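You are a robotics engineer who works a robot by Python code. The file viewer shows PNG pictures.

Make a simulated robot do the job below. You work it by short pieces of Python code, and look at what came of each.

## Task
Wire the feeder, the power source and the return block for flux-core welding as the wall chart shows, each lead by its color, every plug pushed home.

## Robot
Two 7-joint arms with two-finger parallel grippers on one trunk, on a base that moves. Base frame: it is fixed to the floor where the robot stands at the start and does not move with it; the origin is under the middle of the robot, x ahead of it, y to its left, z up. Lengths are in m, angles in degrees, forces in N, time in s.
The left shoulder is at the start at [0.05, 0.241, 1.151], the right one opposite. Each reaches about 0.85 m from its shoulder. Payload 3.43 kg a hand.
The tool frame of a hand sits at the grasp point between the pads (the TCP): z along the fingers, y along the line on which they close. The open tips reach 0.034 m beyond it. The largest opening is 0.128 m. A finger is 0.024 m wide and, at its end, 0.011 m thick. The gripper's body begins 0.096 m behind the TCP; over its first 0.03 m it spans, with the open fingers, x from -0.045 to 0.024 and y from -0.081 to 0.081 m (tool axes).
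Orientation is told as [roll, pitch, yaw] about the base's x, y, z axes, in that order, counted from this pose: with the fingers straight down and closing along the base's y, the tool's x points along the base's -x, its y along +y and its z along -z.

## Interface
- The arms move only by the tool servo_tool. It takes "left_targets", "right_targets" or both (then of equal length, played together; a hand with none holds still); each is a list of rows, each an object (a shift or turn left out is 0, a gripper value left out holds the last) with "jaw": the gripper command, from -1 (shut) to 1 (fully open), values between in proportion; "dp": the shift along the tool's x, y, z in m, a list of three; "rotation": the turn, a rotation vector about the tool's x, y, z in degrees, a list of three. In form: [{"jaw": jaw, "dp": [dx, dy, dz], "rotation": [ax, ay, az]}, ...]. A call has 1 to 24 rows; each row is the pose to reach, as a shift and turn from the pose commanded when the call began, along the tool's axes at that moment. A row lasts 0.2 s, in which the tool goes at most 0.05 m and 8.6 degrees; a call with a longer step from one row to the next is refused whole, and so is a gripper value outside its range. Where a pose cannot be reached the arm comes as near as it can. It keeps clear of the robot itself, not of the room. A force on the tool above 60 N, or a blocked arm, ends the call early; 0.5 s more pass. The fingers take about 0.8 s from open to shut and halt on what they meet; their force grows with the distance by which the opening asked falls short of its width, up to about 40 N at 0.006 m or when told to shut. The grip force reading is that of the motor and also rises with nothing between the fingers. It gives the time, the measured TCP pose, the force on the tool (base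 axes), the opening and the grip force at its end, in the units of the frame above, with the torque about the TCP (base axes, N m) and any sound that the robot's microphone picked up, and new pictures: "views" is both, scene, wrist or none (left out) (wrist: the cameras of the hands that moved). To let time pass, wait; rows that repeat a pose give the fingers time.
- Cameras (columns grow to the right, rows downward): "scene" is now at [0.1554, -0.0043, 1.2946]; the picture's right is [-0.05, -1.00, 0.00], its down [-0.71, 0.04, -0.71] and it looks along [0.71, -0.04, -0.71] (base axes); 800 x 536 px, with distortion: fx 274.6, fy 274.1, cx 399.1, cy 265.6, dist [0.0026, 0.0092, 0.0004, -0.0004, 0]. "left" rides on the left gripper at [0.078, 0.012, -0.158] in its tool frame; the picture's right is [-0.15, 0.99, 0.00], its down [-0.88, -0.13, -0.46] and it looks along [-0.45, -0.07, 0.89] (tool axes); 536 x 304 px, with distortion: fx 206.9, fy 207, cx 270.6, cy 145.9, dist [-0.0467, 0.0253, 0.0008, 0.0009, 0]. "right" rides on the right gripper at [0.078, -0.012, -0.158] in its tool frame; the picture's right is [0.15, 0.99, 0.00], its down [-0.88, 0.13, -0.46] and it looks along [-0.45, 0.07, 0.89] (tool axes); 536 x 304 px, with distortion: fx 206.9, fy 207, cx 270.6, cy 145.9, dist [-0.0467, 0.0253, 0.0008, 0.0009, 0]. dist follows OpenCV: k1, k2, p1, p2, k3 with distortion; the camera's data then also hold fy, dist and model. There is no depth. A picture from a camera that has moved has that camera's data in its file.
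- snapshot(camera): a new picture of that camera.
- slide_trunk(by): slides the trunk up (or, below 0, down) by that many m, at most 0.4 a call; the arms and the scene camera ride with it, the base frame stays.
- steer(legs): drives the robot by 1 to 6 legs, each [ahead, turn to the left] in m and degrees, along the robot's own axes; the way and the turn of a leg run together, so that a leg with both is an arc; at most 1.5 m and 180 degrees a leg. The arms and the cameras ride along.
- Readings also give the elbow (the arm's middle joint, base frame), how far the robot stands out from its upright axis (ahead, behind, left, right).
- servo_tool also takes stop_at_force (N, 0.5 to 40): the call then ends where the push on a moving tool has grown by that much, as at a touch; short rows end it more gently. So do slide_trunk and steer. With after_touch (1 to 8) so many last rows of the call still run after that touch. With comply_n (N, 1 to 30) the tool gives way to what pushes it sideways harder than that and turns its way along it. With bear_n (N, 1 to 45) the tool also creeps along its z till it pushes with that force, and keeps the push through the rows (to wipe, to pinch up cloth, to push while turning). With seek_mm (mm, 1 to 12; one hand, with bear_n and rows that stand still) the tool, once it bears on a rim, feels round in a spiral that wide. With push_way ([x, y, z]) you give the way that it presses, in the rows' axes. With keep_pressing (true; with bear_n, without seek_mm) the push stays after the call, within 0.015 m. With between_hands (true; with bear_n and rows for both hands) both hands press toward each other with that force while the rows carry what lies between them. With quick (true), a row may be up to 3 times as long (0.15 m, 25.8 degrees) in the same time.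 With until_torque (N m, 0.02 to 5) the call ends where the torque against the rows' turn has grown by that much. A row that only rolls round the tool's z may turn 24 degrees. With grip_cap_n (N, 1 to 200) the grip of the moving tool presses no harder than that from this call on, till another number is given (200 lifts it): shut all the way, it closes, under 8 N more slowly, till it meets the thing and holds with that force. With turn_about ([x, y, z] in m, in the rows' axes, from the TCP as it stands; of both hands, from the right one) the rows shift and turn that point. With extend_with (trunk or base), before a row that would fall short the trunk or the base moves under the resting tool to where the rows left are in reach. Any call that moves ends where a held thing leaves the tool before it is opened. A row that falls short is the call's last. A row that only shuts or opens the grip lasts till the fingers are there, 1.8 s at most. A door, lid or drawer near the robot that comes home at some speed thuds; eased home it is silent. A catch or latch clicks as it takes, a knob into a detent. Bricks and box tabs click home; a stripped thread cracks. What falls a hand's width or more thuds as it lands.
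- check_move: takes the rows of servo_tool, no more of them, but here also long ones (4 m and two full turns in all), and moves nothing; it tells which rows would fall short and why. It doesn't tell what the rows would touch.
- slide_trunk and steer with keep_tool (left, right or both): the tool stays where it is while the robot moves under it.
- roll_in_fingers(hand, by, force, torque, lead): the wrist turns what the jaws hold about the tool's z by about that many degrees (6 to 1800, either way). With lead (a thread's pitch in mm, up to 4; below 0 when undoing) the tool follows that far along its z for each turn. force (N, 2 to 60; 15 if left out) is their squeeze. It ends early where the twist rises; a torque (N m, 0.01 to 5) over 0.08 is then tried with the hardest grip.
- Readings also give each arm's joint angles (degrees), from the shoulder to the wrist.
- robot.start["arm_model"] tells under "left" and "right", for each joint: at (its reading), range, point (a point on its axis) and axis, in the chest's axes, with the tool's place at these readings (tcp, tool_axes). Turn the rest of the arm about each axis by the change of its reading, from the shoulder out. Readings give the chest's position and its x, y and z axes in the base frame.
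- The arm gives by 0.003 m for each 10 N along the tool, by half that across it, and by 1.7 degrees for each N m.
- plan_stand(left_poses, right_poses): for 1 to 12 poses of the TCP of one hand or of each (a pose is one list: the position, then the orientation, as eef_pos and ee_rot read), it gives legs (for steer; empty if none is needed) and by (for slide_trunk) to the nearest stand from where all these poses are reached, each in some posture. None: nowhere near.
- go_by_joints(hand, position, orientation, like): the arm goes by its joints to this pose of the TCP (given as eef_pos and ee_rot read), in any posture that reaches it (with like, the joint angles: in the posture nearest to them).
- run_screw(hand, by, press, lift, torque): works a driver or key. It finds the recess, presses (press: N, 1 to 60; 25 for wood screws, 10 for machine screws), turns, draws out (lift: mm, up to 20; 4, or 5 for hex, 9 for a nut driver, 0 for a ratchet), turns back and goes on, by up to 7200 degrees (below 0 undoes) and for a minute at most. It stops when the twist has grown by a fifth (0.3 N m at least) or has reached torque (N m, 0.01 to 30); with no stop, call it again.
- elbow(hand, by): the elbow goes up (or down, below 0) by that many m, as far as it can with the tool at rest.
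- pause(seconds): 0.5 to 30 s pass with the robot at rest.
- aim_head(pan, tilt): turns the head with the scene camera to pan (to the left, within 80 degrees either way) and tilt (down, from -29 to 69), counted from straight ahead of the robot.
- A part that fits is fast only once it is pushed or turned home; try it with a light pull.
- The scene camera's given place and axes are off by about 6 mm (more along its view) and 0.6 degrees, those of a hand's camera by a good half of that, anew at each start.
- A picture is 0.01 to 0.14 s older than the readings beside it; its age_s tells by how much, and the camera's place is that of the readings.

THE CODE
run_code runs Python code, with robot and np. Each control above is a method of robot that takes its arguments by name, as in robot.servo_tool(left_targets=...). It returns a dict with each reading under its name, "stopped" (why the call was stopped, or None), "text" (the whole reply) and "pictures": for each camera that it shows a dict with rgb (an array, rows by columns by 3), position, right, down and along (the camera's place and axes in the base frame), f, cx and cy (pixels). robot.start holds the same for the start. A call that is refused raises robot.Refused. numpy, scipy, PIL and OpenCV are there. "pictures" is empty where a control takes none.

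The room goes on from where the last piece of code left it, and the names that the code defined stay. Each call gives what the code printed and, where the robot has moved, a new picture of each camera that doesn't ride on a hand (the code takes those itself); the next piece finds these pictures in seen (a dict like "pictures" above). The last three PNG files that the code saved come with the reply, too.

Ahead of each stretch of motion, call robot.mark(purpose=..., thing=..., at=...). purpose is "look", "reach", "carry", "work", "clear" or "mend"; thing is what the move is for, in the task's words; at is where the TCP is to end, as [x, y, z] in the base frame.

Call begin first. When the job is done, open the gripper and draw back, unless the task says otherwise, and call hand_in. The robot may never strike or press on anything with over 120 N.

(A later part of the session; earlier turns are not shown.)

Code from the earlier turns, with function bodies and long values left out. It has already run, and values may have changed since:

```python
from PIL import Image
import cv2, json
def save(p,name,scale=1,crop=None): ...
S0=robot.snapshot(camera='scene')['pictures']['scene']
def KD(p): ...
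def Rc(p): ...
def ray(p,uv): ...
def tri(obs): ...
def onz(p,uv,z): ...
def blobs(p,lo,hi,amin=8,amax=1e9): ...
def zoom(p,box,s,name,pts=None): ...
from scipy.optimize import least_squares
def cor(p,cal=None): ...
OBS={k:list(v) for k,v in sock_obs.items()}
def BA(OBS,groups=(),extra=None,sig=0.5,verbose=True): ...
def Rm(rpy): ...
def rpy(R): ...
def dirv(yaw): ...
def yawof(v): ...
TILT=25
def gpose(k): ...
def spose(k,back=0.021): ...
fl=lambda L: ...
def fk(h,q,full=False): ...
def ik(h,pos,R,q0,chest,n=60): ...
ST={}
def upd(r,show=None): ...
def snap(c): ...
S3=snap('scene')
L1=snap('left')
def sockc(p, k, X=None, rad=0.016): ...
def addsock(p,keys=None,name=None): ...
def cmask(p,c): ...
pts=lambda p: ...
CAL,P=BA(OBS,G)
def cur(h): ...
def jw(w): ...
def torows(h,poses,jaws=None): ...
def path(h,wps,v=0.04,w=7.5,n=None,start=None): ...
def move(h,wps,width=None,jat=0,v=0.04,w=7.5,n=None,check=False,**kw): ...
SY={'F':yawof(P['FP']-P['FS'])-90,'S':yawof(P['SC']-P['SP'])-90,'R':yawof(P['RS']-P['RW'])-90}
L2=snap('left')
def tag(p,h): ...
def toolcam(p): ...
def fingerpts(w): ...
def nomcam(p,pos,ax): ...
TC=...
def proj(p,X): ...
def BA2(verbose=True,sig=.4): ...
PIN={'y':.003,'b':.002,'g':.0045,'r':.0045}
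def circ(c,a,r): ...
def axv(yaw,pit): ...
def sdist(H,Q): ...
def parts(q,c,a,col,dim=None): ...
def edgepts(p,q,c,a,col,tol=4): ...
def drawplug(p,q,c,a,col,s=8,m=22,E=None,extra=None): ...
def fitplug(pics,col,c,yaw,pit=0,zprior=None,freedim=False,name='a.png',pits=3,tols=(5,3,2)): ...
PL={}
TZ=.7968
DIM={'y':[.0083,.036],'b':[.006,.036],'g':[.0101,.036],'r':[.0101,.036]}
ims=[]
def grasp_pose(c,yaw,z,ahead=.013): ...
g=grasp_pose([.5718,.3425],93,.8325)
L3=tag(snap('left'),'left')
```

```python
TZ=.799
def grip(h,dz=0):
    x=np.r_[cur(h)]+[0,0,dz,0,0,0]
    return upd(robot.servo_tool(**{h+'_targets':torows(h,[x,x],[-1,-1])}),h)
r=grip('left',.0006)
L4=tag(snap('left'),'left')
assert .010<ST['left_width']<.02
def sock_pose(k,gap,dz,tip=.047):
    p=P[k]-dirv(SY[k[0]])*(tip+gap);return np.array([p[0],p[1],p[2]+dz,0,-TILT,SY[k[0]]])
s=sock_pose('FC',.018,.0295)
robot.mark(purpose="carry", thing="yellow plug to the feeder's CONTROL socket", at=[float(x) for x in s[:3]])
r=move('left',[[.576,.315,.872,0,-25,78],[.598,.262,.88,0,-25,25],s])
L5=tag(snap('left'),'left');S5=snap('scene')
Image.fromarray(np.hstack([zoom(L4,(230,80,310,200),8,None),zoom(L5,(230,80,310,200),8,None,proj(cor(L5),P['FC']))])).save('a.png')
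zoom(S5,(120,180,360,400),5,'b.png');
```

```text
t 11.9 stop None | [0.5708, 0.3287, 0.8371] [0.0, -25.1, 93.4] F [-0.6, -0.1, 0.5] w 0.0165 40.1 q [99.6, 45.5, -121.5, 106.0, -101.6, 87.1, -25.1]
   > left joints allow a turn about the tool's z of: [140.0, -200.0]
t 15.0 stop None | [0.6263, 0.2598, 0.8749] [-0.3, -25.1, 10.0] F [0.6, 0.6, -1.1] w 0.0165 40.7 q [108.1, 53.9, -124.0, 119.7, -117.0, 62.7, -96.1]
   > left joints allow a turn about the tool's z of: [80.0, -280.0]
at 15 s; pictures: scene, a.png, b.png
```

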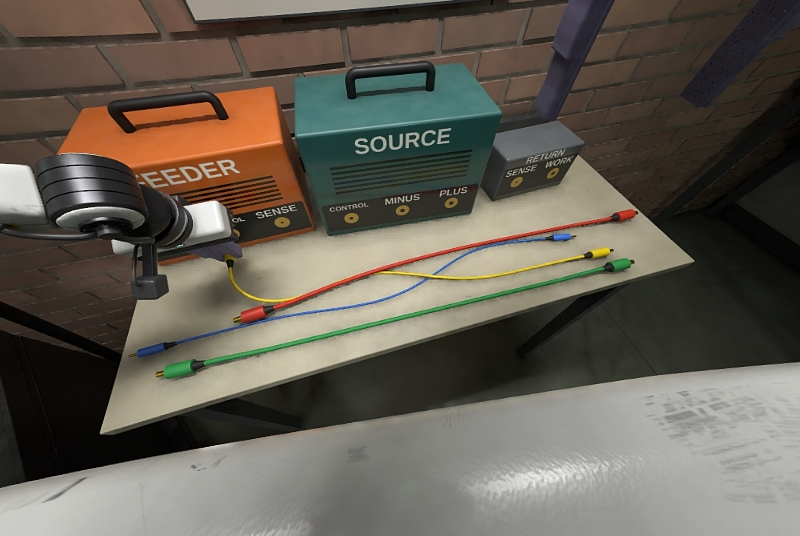

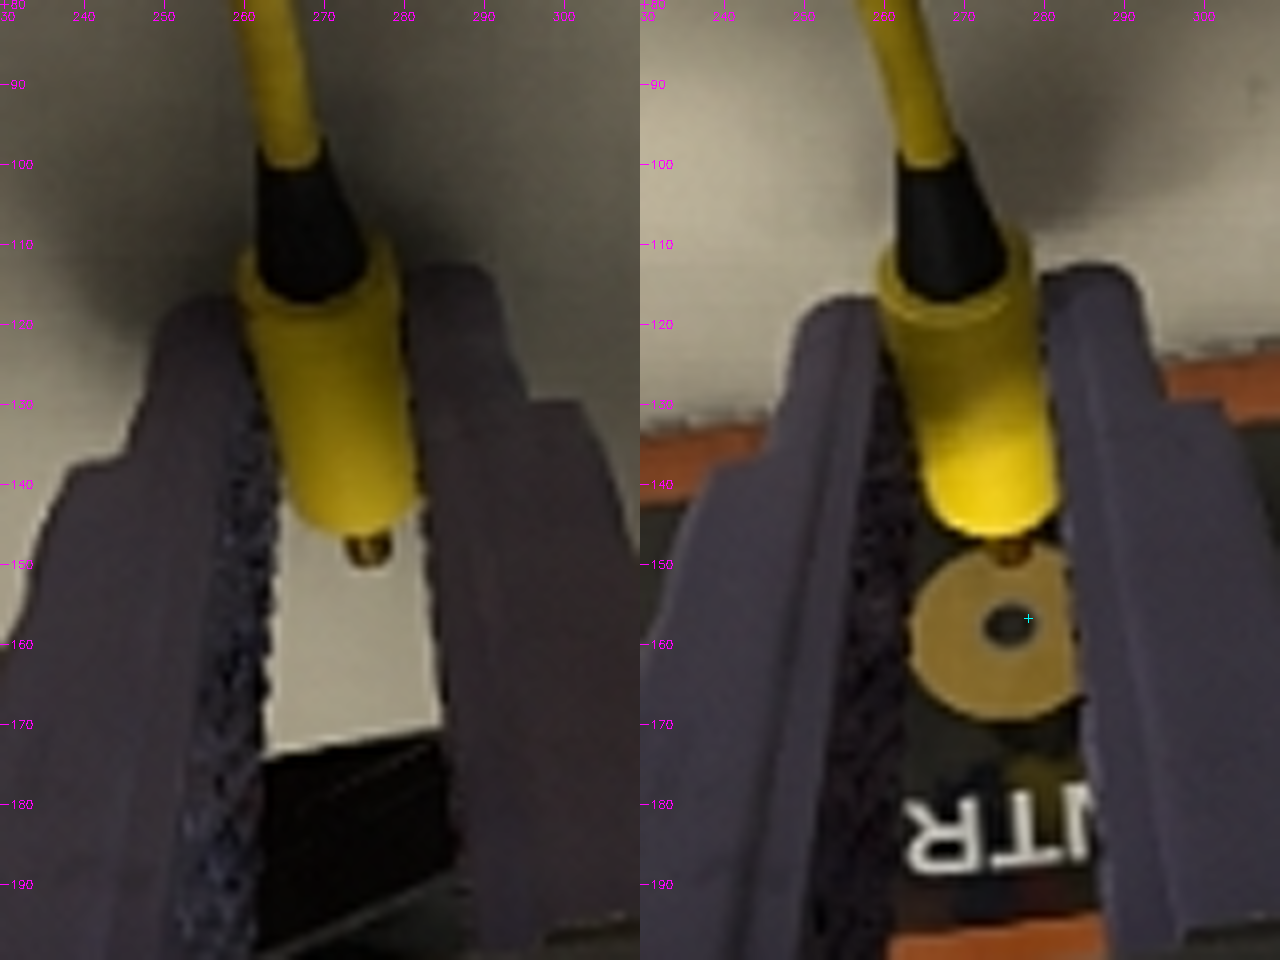

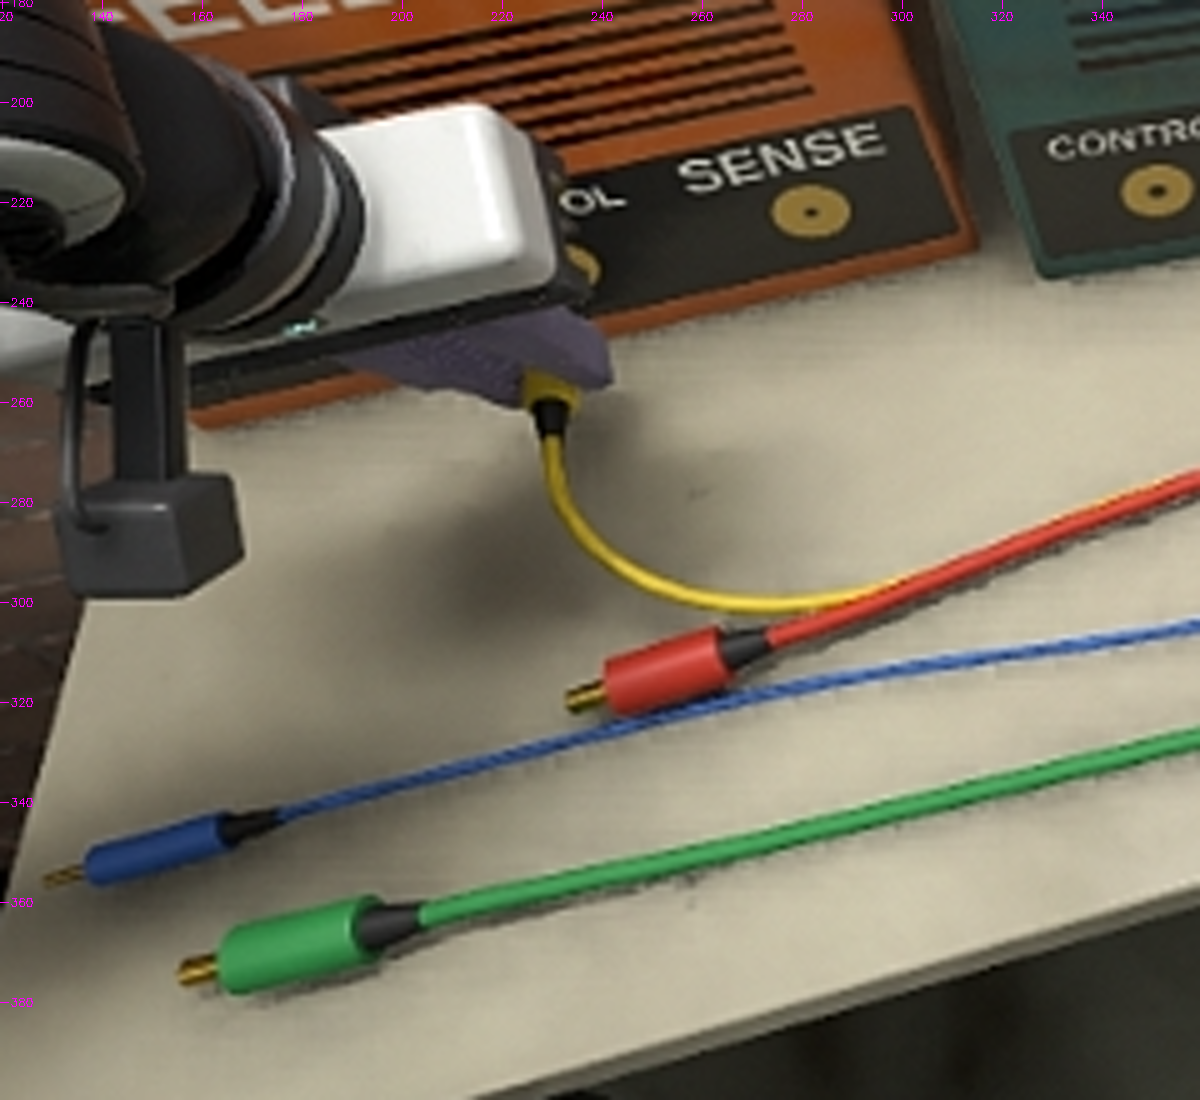

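```python
def toolfromcam(p):
    t=TC[p['cam']];U,_,Vt=np.linalg.svd(Rc(p)@Rc(t).T);R=U@Vt
    return np.array(p['position'])-R@t['position'],rpy(R)
for p in(L2,L3,L4,L5): print(p['tool'],toolfromcam(p))
RT=Rm([0,-TILT,0])
def levcam(h):
    # hand camera in a level frame at the TCP: x along the plug, z up
    t=cor(TC[h]);q=dict(t)
    for k in('position','right','down','along'): q[k]=RT@t[k]
    return q
def fitheld(p,col,zp,zs=.0005,pits=1,x0=.013,yaws=1):
    q=levcam(p['cam']);x=np.array([x0,0,zp,0,0])
    for tol in(5,3,2):
        E=edgepts(p,q,x[:3],axv(*x[3:]),col,tol)
        f=lambda z:np.r_[sdist(parts(q,z[:3],axv(*z[3:]),col)[0],E)/.4*np.sqrt(25/max(25,len(E))),(z[2]-zp)/zs,z[4]/pits,z[3]/yaws]
        x=least_squares(f,x,loss='soft_l1',f_scale=.6,x_scale=[.001]*3+[1,1]).x
    print('held',x[:3]*1000,x[3:]);return x,drawplug(p,q,x[:3],axv(*x[3:]),col,8,36,E)
xa,ia=fitheld(L4,'y',-.0277);xb,ib=fitheld(L5,'y',-.0277)
Image.fromarray(np.hstack([ia,ib])).save('a.png')
d,im=sockc(L5,'FC');print(d);Image.fromarray(im).resize((516,516)).save('b.png')
o,dd=ray(levcam('left'),d['uv'])
for xx in(.058,.061,.064,.067): print((o+dd*(xx-o[0])/dd[0])*1000)
print([ (k,sockc(L5,k)[0]) for k in('FP','FS')]);save(L5,'l.png',2)
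```

```text
(array([0.5727, 0.3312, 0.8809]), array([  0. , -25.1,  90.7])) (array([0.5713, 0.3318, 0.8804]), array([  0.0603, -25.1023,  90.7111]))
(array([0.572 , 0.3278, 0.8348]), array([  0. , -25.1,  93.4])) (array([0.5732, 0.3292, 0.8359]), array([ -0.0253, -25.1125,  93.3215]))
(array([0.5708, 0.3287, 0.8371]), array([  0. , -25.1,  93.4])) (array([0.5713, 0.3289, 0.8359]), array([ -0.0421, -25.0901,  93.4669]))
(array([0.6263, 0.2598, 0.8749]), array([ -0.3, -25.1,  10. ])) (array([0.6262, 0.2586, 0.8751]), array([ -0.2566, -25.0541,   9.8983]))
held [ 13.4096  -0.2089 -28.5467] [-0.2941  0.3772]
held [ 13.1547  -0.437  -27.7658] [ 0.9536 -0.0389]
{'uv': array([275.2487, 158.3317]), 'r': np.float64(0.014064249458283303), 'good': np.float64(0.7251461988304093), 'off': array([ 0.5844, -3.3479,  1.6801])}
[ 58.      -1.9848 -23.0355]
[ 61.      -2.1695 -25.0871]
[ 64.      -2.3542 -27.1388]
[ 67.      -2.5389 -29.1904]
[('FP', {'uv': array([364.9037, 146.638 ]), 'r': np.float64(0.014882126386957958), 'good': np.float64(1.0), 'off': array([ 0.4783, -2.7405,  1.3214])}), ('FS', {'uv': array([192.2323, 168.4464]), 'r': np.float64(0.014738201819287913), 'good': np.float64(1.0), 'off': array([ 0.3554, -2.0359,  1.3974])})]
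at 15 s; pictures: a.png, b.png, l.png
```

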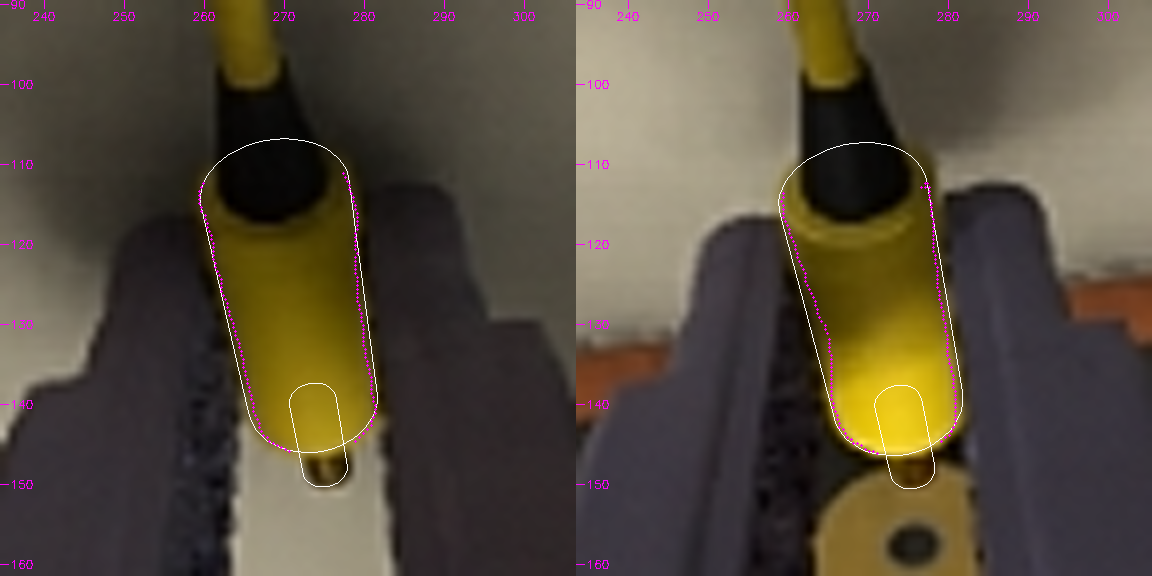

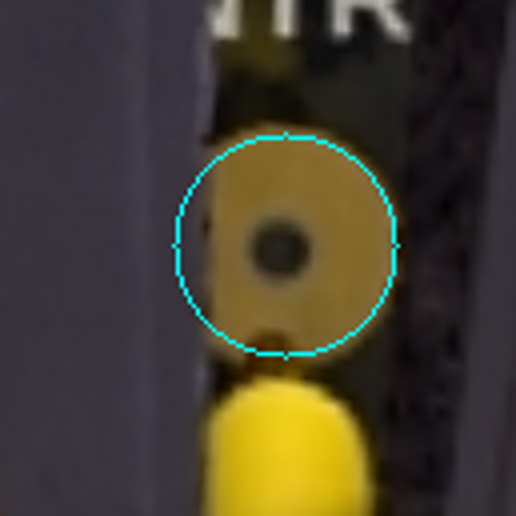

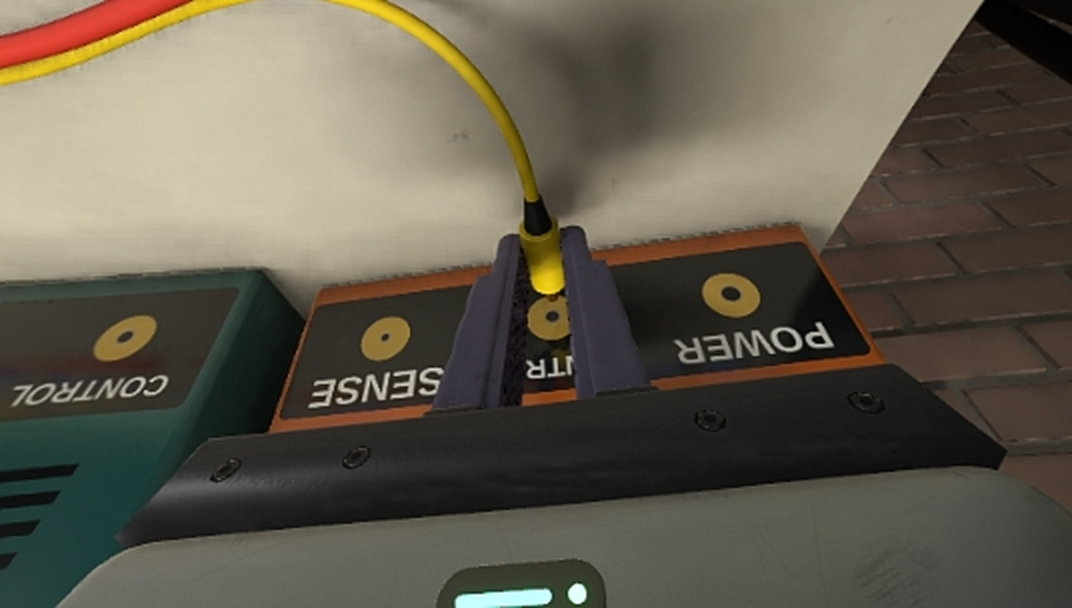

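```python
def holec(p,k):
    q=cor(p);X=P[k];n=dirv(SY[k[0]]);u=np.array([-n[1],n[0],0]);w=np.array([0,0,1.])
    g=np.linspace(-.02,.02,161);A,B=np.meshgrid(g,g)
    uv=proj(q,X+A.reshape(-1,1)*(-u)+B.reshape(-1,1)*(-w)).reshape(161,161,2).astype(np.float32)
    im=cv2.remap(p['rgb'],uv[...,0],uv[...,1],cv2.INTER_CUBIC);s=im[...,0].astype(np.float32)*.6+im[...,1]*.4
    rh={'FP':.0045,'SM':.0045,'SP':.0045,'RW':.0045,'FC':.0035,'SC':.0035,'FS':.0025,'RS':.0025}[k]
    rr=np.hypot(A,B)[40:121,40:121];K1=(rr<rh).astype(np.float32);sc=None
    ang=np.arctan2(B,A)[40:121,40:121];cen=cv2.filter2D(s,-1,K1/K1.sum())
    for a0 in np.arange(-np.pi,np.pi,np.pi/3):
        K2=((rr>rh+.0012)&(rr<rh+.0035)&(ang>=a0)&(ang<a0+np.pi/3)).astype(np.float32);v=cv2.filter2D(s,-1,K2/K2.sum())-cen
        sc=v if sc is None else np.minimum(sc,v)
    sc[np.hypot(A,B)>.011]=-1e3;i=np.unravel_index(sc.argmax(),sc.shape);a,b=A[i],B[i]
    for _ in range(4):
        r_=np.hypot(A-a,B-b);bg=np.median(s[(r_>rh+.0012)&(r_<rh+.003)]);lo=s[r_<rh].min();W=np.clip(bg-s-.3*(bg-lo),0,None)*(r_<rh+.0012)
        a,b=(W*A).sum()/W.sum(),(W*B).sum()/W.sum()
    im=cv2.resize(im,None,fx=3,fy=3);cv2.drawMarker(im,(int((a/.00025+80.5)*3),int((b/.00025+80.5)*3)),(0,255,255),cv2.MARKER_CROSS,15,1)
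    return proj(q,X-a*u-b*w),im
uv,im=holec(L5,'FC');print(uv);OBS['FC'].append((L5,tuple(uv)));addsock(L5,['FP','FS','SC'])
BA2()
def rel(p,k,uv):
    q=cor(p);o,d=ray(q,uv);n=dirv(SY[k[0]]);o2,d2=ray(levcam(p['cam']),uv)
    t1=(P[k]-o)@n/(d@n);t2=(P[k][2]-o[2])/d[2];t3=(P[k]-o)@d
    print('hole by plane',(o2+d2*t1)*1000,'by height',(o2+d2*t2)*1000,'by range',(o2+d2*t3)*1000);return o2+d2*t3
H=rel(L5,'FC',uv)
print([np.linalg.norm(P[a]-P[b]) for a,b in(('FP','FS'),('SC','SP'),('RS','RW'))])
```

```text
[275.6696 157.7061]
cost 26.263113013982505 fg [-0.5489  0.8943 -0.1471  0.0595] dev [0.0008 0.0004 0.0004 0.0003 0.0005 0.0002] {'F': np.float64(9.979940627735715), 'S': np.float64(3.8314542750586185), 'R': np.float64(10.672223463378813)}
scene [-0.4429  0.174  -0.0161] [5.7591 2.1071 0.1111]
left [-0.1705 -0.0782  0.0153] [-1.203   1.1657  4.6764]
right [-0.4369  0.0758 -0.2719] [0.4379 1.0983 6.0385]
FP [0.6696 0.3659 0.8501]; FC [0.6866 0.2673 0.8503]; FS [0.7043 0.169  0.8503]; SC [0.6969 0.0261 0.8498]; SM [ 0.7042 -0.0837  0.8501]; SP [ 0.7116 -0.1933  0.8503]; RS [ 0.7581 -0.3619  0.85  ]; RW [ 0.7766 -0.4602  0.8501]; tFL [0.3662 0.4109 0.8005]; tFR [ 0.5213 -0.6742  0.7991]; gLt [0.4357 0.3511 0.8113]; bLt [0.475  0.4093 0.806 ]; rLt [0.5273 0.2537 0.8106]; yLt [0.5706 0.3759 0.8076]; gLb [0.443  0.2815 0.8128]; bLb [0.4863 0.3408 0.8066]; rLb [0.5389 0.1839 0.8135]; yLb [0.5735 0.3051 0.8095]; gRt [ 0.5308 -0.5349  0.8125]; yRt [ 0.5692 -0.5111  0.8099]; bRt [ 0.6131 -0.4577  0.8074]; rRt [ 0.6728 -0.6268  0.8116]; gRb [ 0.5241 -0.4666  0.8132]; yRb [ 0.5655 -0.4415  0.8104]; rRb [ 0.6618 -0.5578  0.8118]; fBR [0.7208 0.1137 0.8004]; fBL [0.6641 0.4271 0.7998]; bRb [ 0.6162 -0.3886  0.8079]
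hole by plane [ 61.0171  -1.7421 -25.2276] by height [ 60.4136  -1.7045 -24.8125] by range [ 60.816   -1.7296 -25.0893]
[np.float64(0.19984781302554808), np.float64(0.21982683990504365), np.float64(0.09992922680003022)]
at 15 s; pictures: none, as the robot has not moved
```

```python
TZ=.800
def lrows(L,jaws=None,rots=None):
    rows=[]
    for i,d in enumerate(L):
        row={'dp':[float(v) for v in RT.T@(np.array(d)/1000.)]}
        if jaws and jaws[i] is not None: row['jaw']=jaws[i]
        if rots is not None: row['rotation']=[float(v) for v in RT.T@np.array(rots)]
        rows.append(row)
    return rows
def along(h,k):
    n=dirv(SY[k[0]]);d=P[k]-cur(h)[0];F=np.array(ST[h+'_ft_force']);u=np.array([-n[1],n[0],0])
    print('socket rel TCP mm',np.round([d@n*1000,d@u*1000,d[2]*1000],1),'F',np.round([F@n,F@u,F[2]],1))
def homeat(k): return [float(x) for x in sock_pose(k,-.0145,.0277)[:3]]
robot.mark(purpose="work", thing="yellow plug into the feeder's CONTROL socket", at=homeat('FC'))
r=upd(robot.servo_tool(left_targets=lrows([(4,-1,1.9),(8.5,-1.5,2.8)]+[(x,-1.5,2.8) for x in(12,15,18,21,24,27,30,33,36)]),stop_at_force=15),'left');along('left','FC')
L6=tag(snap('left'),'left');zoom(L6,(230,90,320,180),9,'a.png');
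```

```text
t 18.1 stop stopped in row 11 (left hand): the force on the tool changed by as much as was asked; the commanded pose now lies on the row's line, as far along as the tool got | [0.6527, 0.262, 0.8778] [-0.3, -24.3, 10.2] F [-4.9, 0.7, 0.4] w 0.0165 40.4 q [108.1, 51.0, -123.8, 112.9, -112.7, 60.6, -100.5]
   > left joints allow a turn about the tool's z of: [80.0, -280.0]
   > stopped in row 11 (left hand): the force on the tool changed by as much as was asked; the commanded pose now lies on the row's line, as far along as the tool got
socket rel TCP mm [ 34.4  -0.6 -27.5] F [-4.7  1.5  0.4]
at 18 s; pictures: scene, a.png
```

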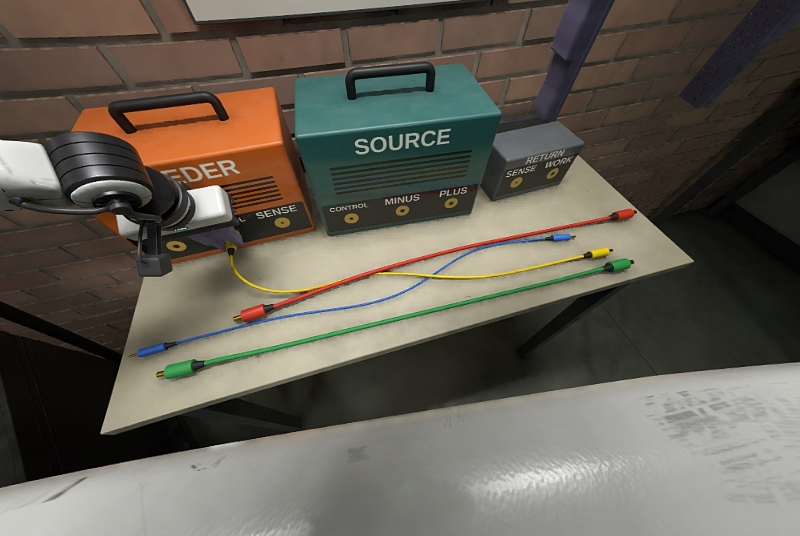

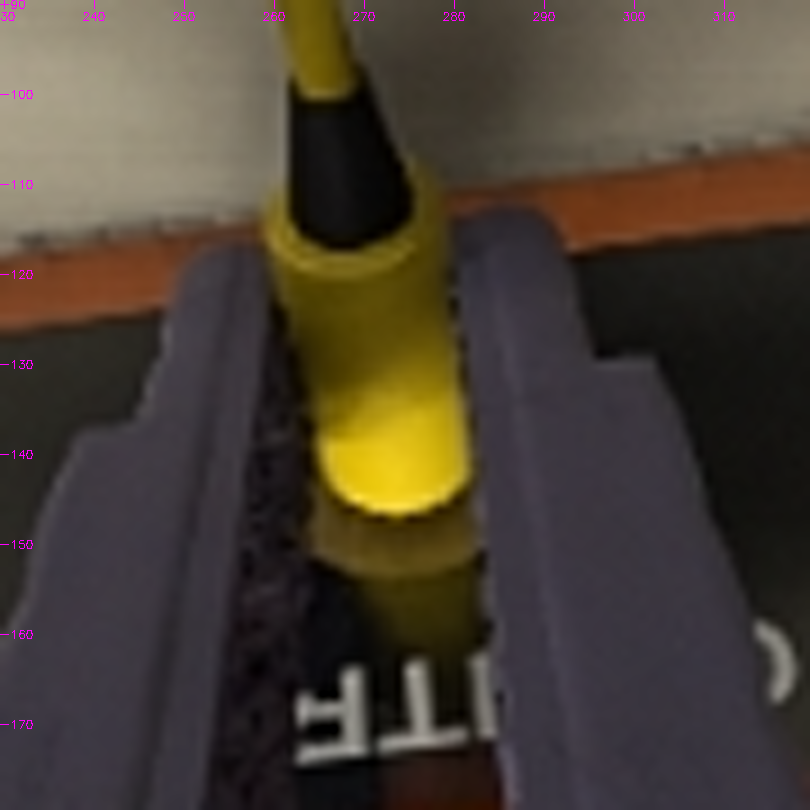

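```python
def facefit(p,k,nb):
    # place of socket k in the level hand frame, from the free sockets seen beside it
    q=cor(p);obs=[]
    for j in nb:
        d,_=sockc(p,j)
        if d and d['good']>.85: obs.append((j,d['uv']))
    def f(t):
        q2=dict(q);q2['position']=q['position']+t
        return np.r_[np.concatenate([(proj(q2,P[j])-uv)/.2 for j,uv in obs]+[[]]),t/.0008]
    t=least_squares(f,np.zeros(3),x_scale=.001).x
    c=Rc(q).T@(P[k]-q['position']-t);L=levcam(p['cam']);X=Rc(L)@c+L['position'];print('socket in hand frame',X*1000,[j for j,_ in obs]);return X
X=facefit(L6,'FC',['FP','FS']);x,im=fitheld(L6,'y',-.028)
zoom(L6,(245,125,305,170),16,'a.png',proj(levcam('left'),circ(X,np.array([1.,0,0]),.015)[::2]));print(ST['text'])
```

```text
socket in hand frame [ 34.2027   0.2309 -26.8845] ['FP', 'FS']
held [ 15.8516  -0.7089 -29.7819] [0.1047 1.4925]
clock: 18.1
left_eef_pos: [0.6527, 0.262, 0.8778]
left_ee_rot: [-0.3, -24.3, 10.2]
left_ft_force: [-4.9, 0.7, 0.4]
left_moment: [0.01, 0.08, 0.0]
left_width: 0.0165
left_gripper_force: 40.4
left_joint angles: [108.1, 51.0, -123.8, 112.9, -112.7, 60.6, -100.5]
left_elbow: [0.3893, 0.4707, 1.2041]
right_eef_pos: [0.5066, -0.2451, 1.1832]
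right_ee_rot: [0.0, 0.0, 0.1]
right_ft_force: [-0.2, 0.6, -0.5]
right_moment: [0.01, -0.04, 0.03]
right_width: 0.1281
right_gripper_force: 0.0
right_joint angles: [-20.4, 137.0, 50.2, 102.0, 137.0, -96.9, 44.3]
right_elbow: [0.2825, -0.4428, 1.3676]
left joints allow a turn about the tool's z of: [80.0, -280.0]
trunk travel left (down, up): [-0.322, 0.079]
robot x, y, heading: [0.141, -0.0043, -0.2]
stands out: [0.539, 0.28, 0.543, 0.516]
chest position: [0.1407, -0.0008, 1.1515]
chest axes: [[1.0, -0.0011, 0.0004], [0.0011, 1.0, 0.0], [-0.0004, 0.0, 1.0]]
head pan, tilt: [-8.0, 56.0]
stopped in row 11 (left hand): the force on the tool changed by as much as was asked; the commanded pose now lies on the row's line, as far along as the tool got
at 18 s; pictures: a.png
```

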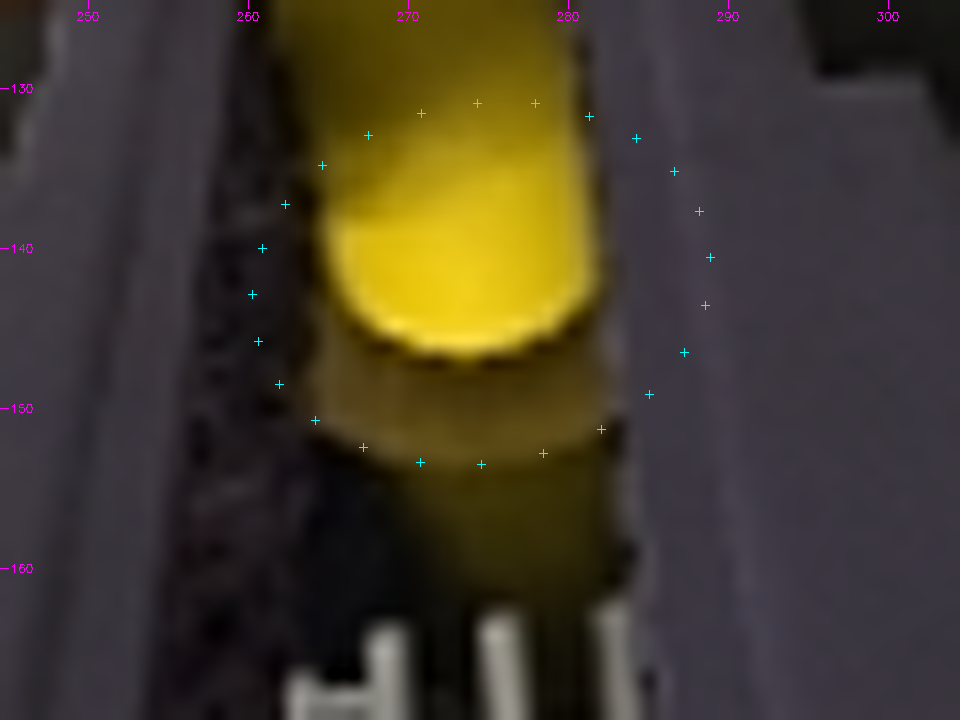

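```python
r=upd(robot.servo_tool(left_targets=lrows([(x,0,0) for x in(2,4,6,8,10,12)]),stop_at_force=24),'left');along('left','FC')
L7=tag(snap('left'),'left');X=facefit(L7,'FC',['FP','FS'])
zoom(L7,(245,105,305,170),14,'a.png',proj(levcam('left'),circ(X,np.array([1.,0,0]),.015)[::2]));
S6=snap('scene');print([(k,sockc(S6,k)[0]['off'],sockc(S3,k)[0]['off']) for k in('FS','SC')])
```

```text
t 19.5 stop None | [0.6562, 0.2624, 0.877] [-0.1, -24.1, 9.8] F [-19.6, -3.1, 3.3] w 0.0165 40.2 q [107.8, 50.5, -123.5, 111.2, -111.5, 60.2, -102.2]
   > left joints allow a turn about the tool's z of: [70.0, -280.0]
   > heard: snap
socket rel TCP mm [ 30.8  -0.4 -26.7] F [-19.8   0.3   3.3]
socket in hand frame [ 30.153    0.1011 -26.8507] ['FP', 'FS']
[('FS', array([ 0.0087, -0.0492,  0.1613]), array([ 0.022 , -0.1251,  0.2027])), ('SC', array([-0.007 ,  0.1052,  0.2492]), array([-0.0025,  0.0378,  0.2862]))]
at 20 s; pictures: scene, a.png
```

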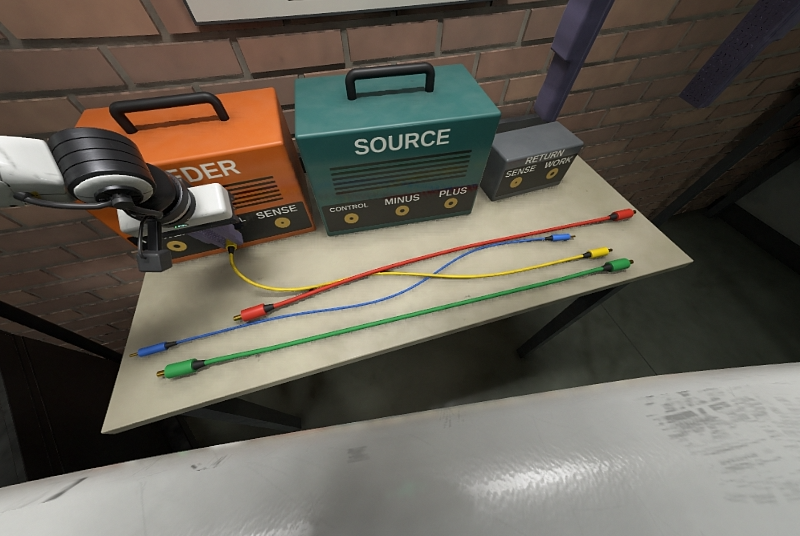

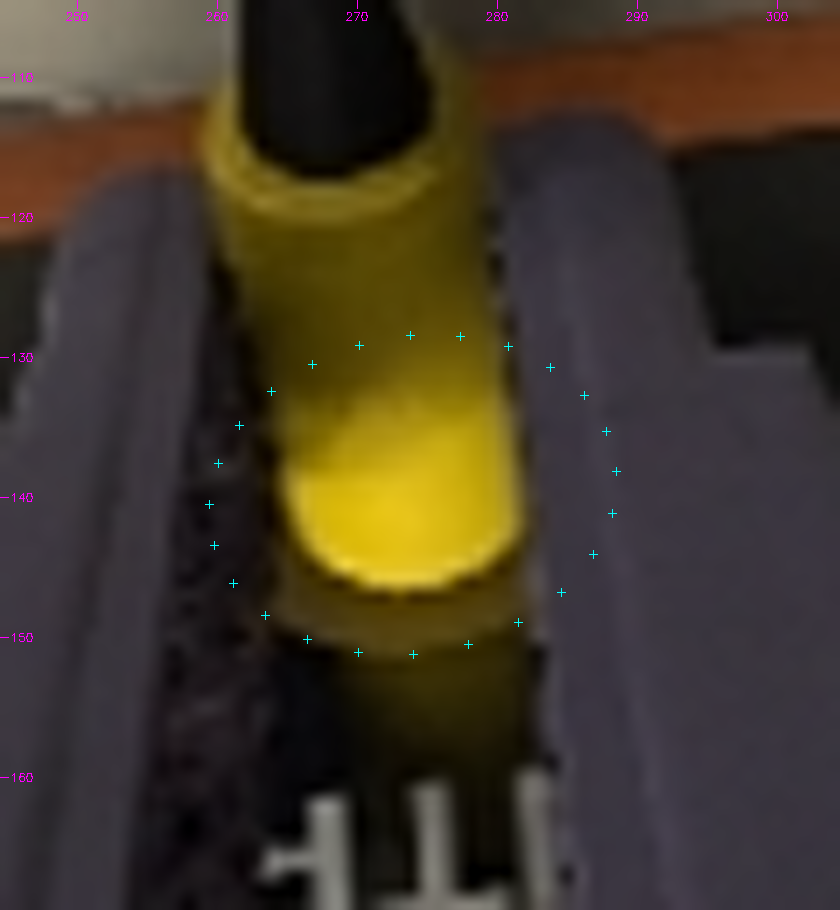

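```python
robot.mark(purpose="work", thing="yellow plug, light pull to check it", at=homeat('FC'))
r=upd(robot.servo_tool(left_targets=lrows([(-x,0,0) for x in(5,9,11.5)])),'left');along('left','FC')
L8=tag(snap('left'),'left');X=facefit(L8,'FC',['FP','FS'])
S7=snap('scene');q=cor(S7)
c=onz(q,(252,313.5),.81);print(c)
x,_=fitplug([S7],'r',c,100,zprior=.8101,pits=1,name=None);PL['rL']=x
def topview(p,name,z=.806,xr=(.33,.80),yr=(-.70,.46),res=.0008,pts=None):
    xs=np.arange(xr[1],xr[0],-res);ys=np.arange(yr[1],yr[0],-res);Y,X=np.meshgrid(ys,xs)
    W=np.stack([X,Y,np.full_like(X,z)],-1);q=cor(p);uv=proj(q,W).astype(np.float32)
    im=cv2.remap(p['rgb'],uv[...,0],uv[...,1],cv2.INTER_CUBIC);im[((W-q['position'])@q['along'])<.02]=0
    st=.05 if xr[1]-xr[0]>.3 else .02
    for v in np.arange(np.ceil(xr[0]/st)*st,xr[1],st):
        i=int((xr[1]-v)/res);cv2.line(im,(0,i),(10,i),(255,0,255),1);cv2.putText(im,'%.2f'%v,(12,i+4),0,.4,(255,0,255),1)
    for v in np.arange(np.ceil(yr[0]/st)*st,yr[1],st):
        i=int((yr[1]-v)/res);cv2.line(im,(i,0),(i,10),(255,0,255),1);cv2.putText(im,'%.2f'%v,(i-16,22),0,.4,(255,0,255),1)
    for poly in pts or []:
        cv2.polylines(im,[np.array([[(yr[1]-a[1])/res,(xr[1]-a[0])/res] for a in poly]).astype(np.int32)],True,(0,255,255),1)
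    if name: Image.fromarray(im).save(name)
    return im
def feet(g,w):
    n=dirv(g[5]);u=np.array([-n[1],n[0],0])
    return [[g[:3]+n*a+u*s*b for a,b in((0,w/2),(.025,w/2),(.025,w/2+.011),(0,w/2+.011))] for s in(1,-1)]
g=grasp_pose(x[:2],x[3],.8368)
topview(S7,'a.png',z=.804,xr=(.40,.68),yr=(.05,.44),res=.0003,pts=feet(g,.028));
```

```text
t 20.4 stop None | [0.6568, 0.2633, 0.8758] [-0.3, -24.9, 9.8] F [3.1, -0.1, -2.7] w 0.0165 39.6 q [107.8, 51.1, -123.5, 112.6, -113.3, 60.3, -100.8]
   > left joints allow a turn about the tool's z of: [80.0, -280.0]
socket rel TCP mm [ 30.1  -1.2 -25.5] F [ 3.  -0.6 -2.7]
socket in hand frame [ 30.0528   0.0838 -26.69  ] ['FP', 'FS']
[0.5232 0.2195 0.81  ]
r c [0.5253 0.2178 0.8101] yaw,pitch [103.2  -0.1] dim [10.1 37. ] cost 0.9
at 20 s; pictures: scene, a.png
```

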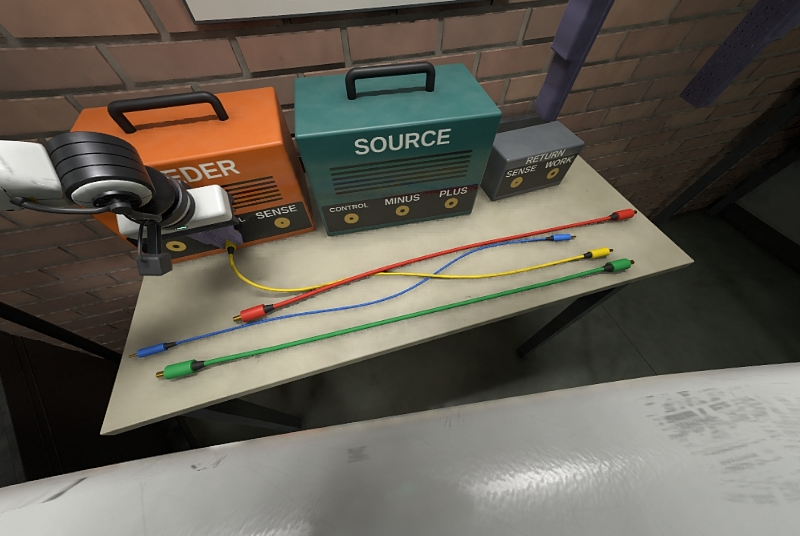

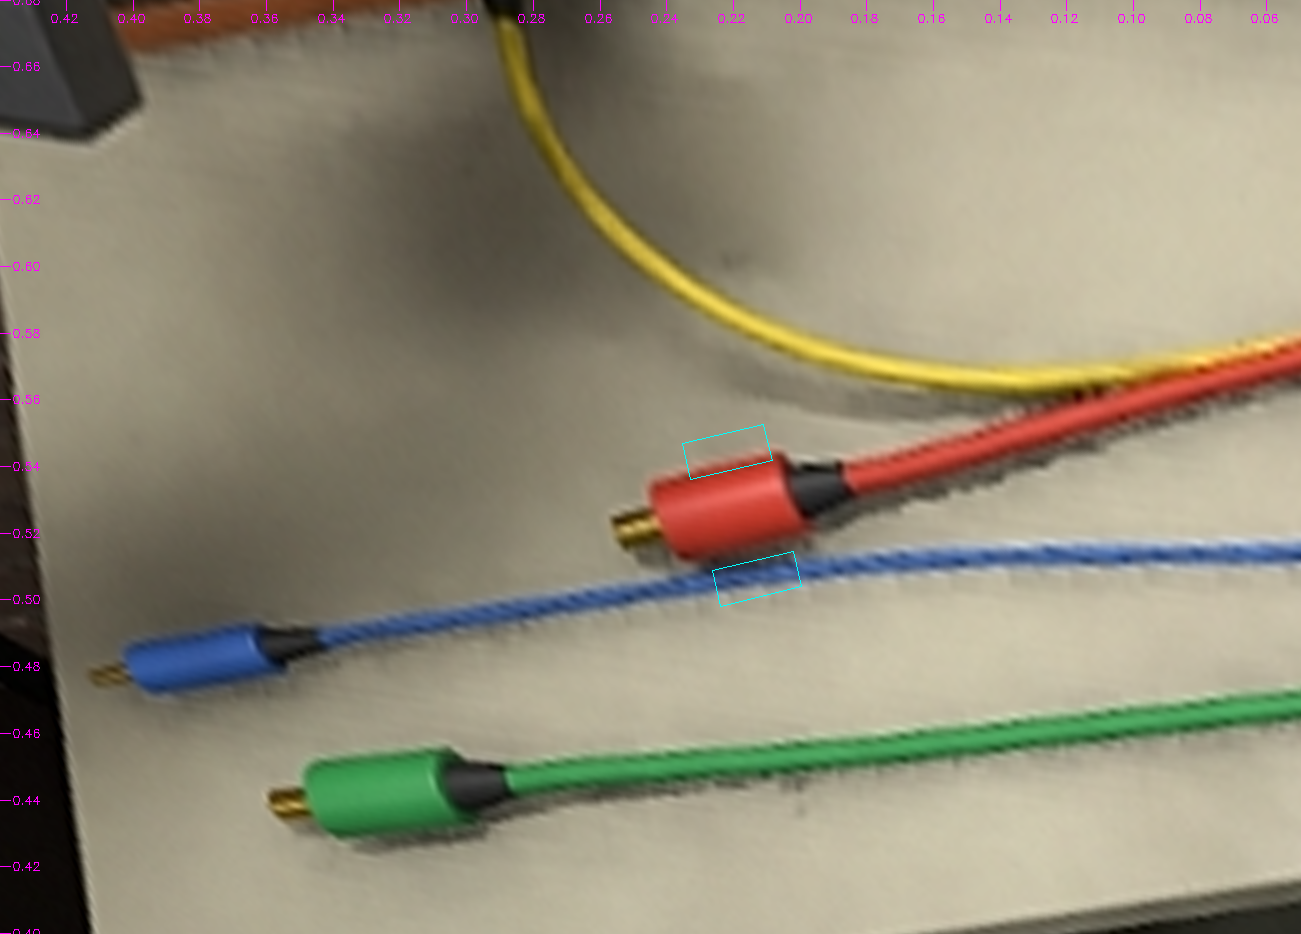

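```python
def release_to(h,k,wps,thing,nxt,gnext,w1=.032,w2=None,relax=1.2):
    x=np.r_[cur(h)];n=dirv(x[5]);x[:3]+=n*relax/1000
    up=x.copy();up[:3]+=[0,0,.022]-n*.010
    robot.mark(purpose="clear", thing=thing, at=[float(v) for v in up[:3]])
    upd(robot.servo_tool(**{h+'_targets':[{'jaw':jw(w1)}]}),h)
    assert ST[h+'_width']>w1-.004
    robot.mark(purpose="reach", thing=nxt, at=[float(v) for v in gnext[:3]])
    return move(h,[up]+wps,width=w2,jat=4)
pre=g+[0,0,.04,0,0,0]
r=release_to('left','FC',[[.595,.245,.92,0,-25,35],[.535,.21,.905,0,-25,92],pre],"yellow plug in the feeder's CONTROL socket","red lead's left plug",g)
L9=tag(snap('left'),'left');S8=snap('scene')
x,_=fitplug([L9,S7],'r',PL['rL'][:3],PL['rL'][3],zprior=.8101,pits=1,name='b.png');PL['rL']=x
g=grasp_pose(x[:2],x[3],.8368)
topview(L9,'a.png',z=.802,xr=(.46,.60),yr=(.12,.30),res=.0002,pts=feet(g,.032));
```

```text
t 21.4 stop None | [0.6568, 0.2631, 0.8779] [-0.3, -25.0, 9.8] F [-0.3, 0.2, -0.4] w 0.0315 0.1 q [107.8, 51.2, -123.5, 112.8, -113.4, 60.4, -100.7]
   > left_mean force: [1.18, -0.18, -1.4]
   > right_mean force: [0.11, 0.01, 0.21]
   > left joints allow a turn about the tool's z of: [80.0, -280.0]
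t 24.8 stop None | [0.5253, 0.2054, 0.876] [0.1, -25.4, 103.4] F [-1.0, -0.2, 0.8] w 0.0315 0.1 q [102.3, 28.6, -116.0, 108.8, -85.5, 93.0, 0.4]
   > left joints allow a turn about the tool's z of: [170.0, -170.0]
r c [0.5253 0.2142 0.8135] yaw,pitch [102.9  -0.2] dim [10.3 37.1] cost 9.7
at 25 s; pictures: scene, b.png, a.png
```

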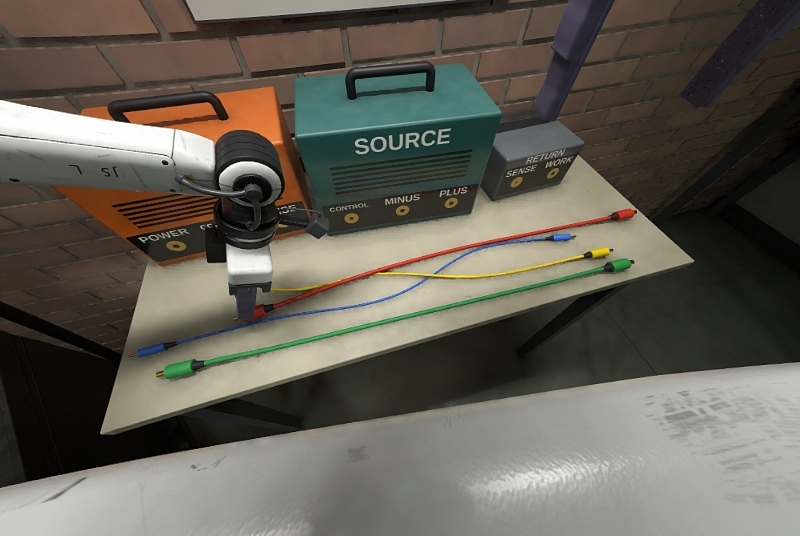

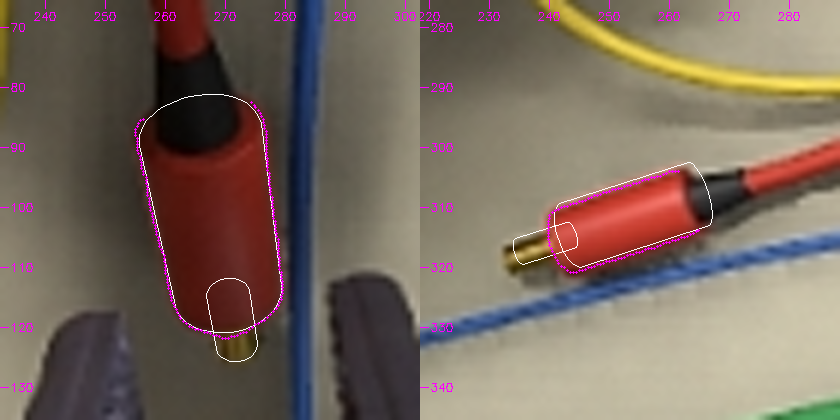

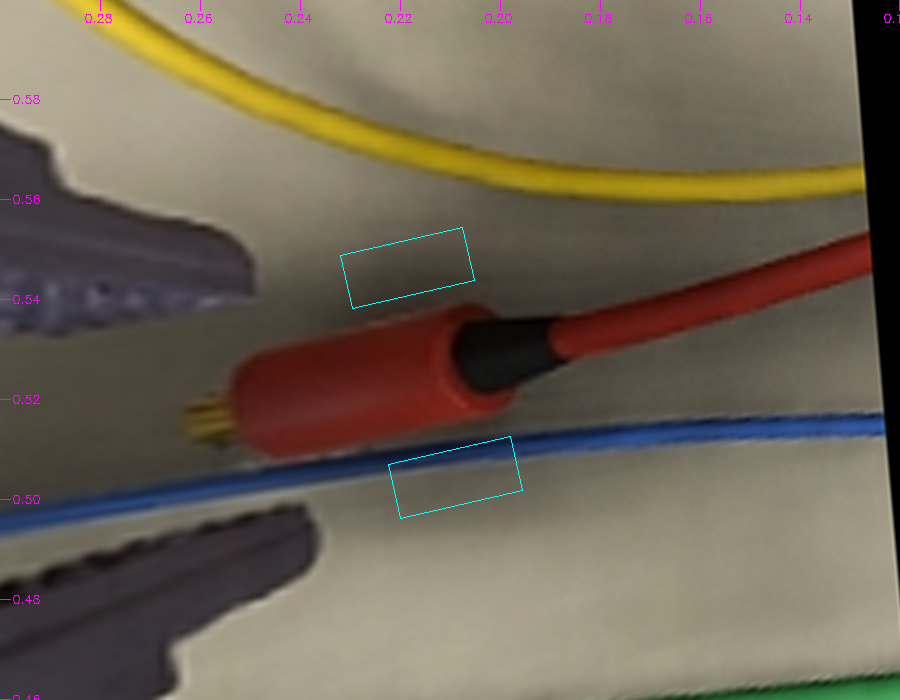

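```python
g=grasp_pose([.5252,.2172],103,.8402,.0135)
robot.mark(purpose="reach", thing="red lead's left plug", at=[float(v) for v in g[:3]])
def descend_grip(h,g):
    ps=list(path(h,[g+[0,0,.012,0,0,0],g],v=.013));jaws=[None]*len(ps)+[-1];ps.append(ps[-1])
    return upd(robot.servo_tool(**{h+'_targets':torows(h,ps,jaws)}),h)
r=descend_grip('left',g)
LG=tag(snap('left'),'left');print(toolfromcam(LG))
DIM['r'][0]=DIM['g'][0]=.0105
x,im=fitheld(LG,'r',.8105-ST['left_eef_pos'][2]);Image.fromarray(im).save('a.png')
```

```text
t 26.6 stop None | [0.5296, 0.2038, 0.8409] [-0.3, -24.8, 103.0] F [0.2, -0.1, 0.4] w 0.0206 40.3 q [98.3, 27.7, -117.8, 107.1, -89.8, 89.6, 0.6]
   > left joints allow a turn about the tool's z of: [170.0, -170.0]
(array([0.5288, 0.203 , 0.8405]), array([ -0.2856, -24.5809, 103.1269]))
held [ 15.9086   0.1396 -30.5068] [0.051 3.562]
at 27 s; pictures: scene, a.png
```

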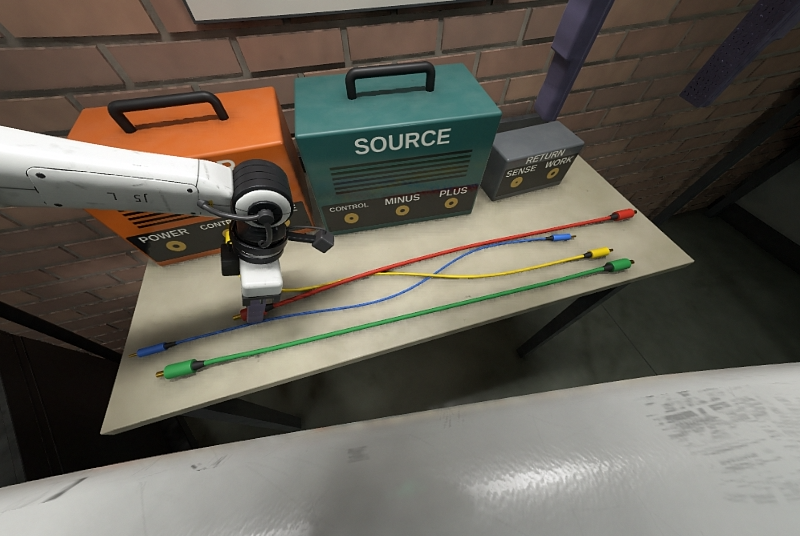

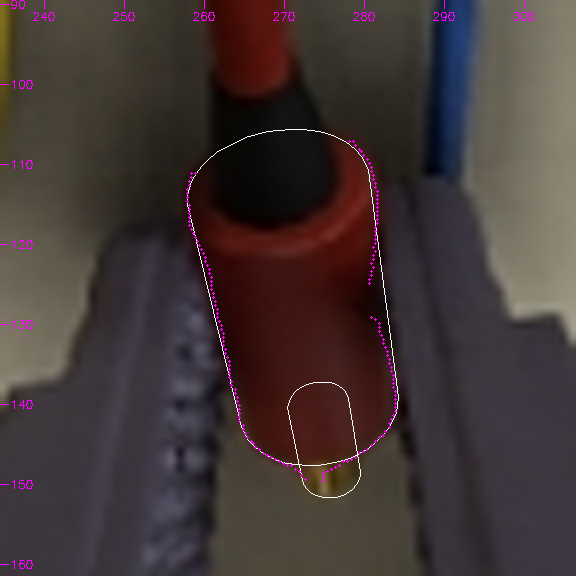

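```python
s=sock_pose('FP',.016,.0302)
robot.mark(purpose="carry", thing="red plug to the feeder's POWER socket", at=[float(v) for v in s[:3]])
r=move('left',[[.53,.225,.88,0,-25,97],[.56,.33,.89,0,-25,50],[.588,.352,.884,0,-25,18],s])
LA=tag(snap('left'),'left');SA=snap('scene')
uv,imh=holec(LA,'FP');H=rel(LA,'FP',uv);X=facefit(LA,'FP',['FS'])
x,im=fitheld(LA,'r',-.0302)
Image.fromarray(np.hstack([zoom(LG,(230,80,310,190),8,None),zoom(LA,(230,80,310,190),8,None,uv)])).save('a.png');Image.fromarray(im).save('b.png')
```

```text
t 29.8 stop None | [0.6097, 0.3555, 0.8804] [0.1, -24.8, 10.1] F [1.0, -0.3, -0.5] w 0.0201 39.8 q [109.1, 72.9, -122.9, 120.2, -115.7, 62.3, -115.1]
   > left joints allow a turn about the tool's z of: [60.0, -290.0]
hole by plane [ 62.2297   0.5072 -29.8276] by height [ 61.6929   0.5343 -29.448 ] by range [ 62.0874   0.5144 -29.727 ]
socket in hand frame [ 62.4819  -0.3532 -29.6109] ['FS']
held [ 20.5417  -0.434  -33.9539] [-0.3632  3.2843]
at 30 s; pictures: scene, a.png, b.png
```

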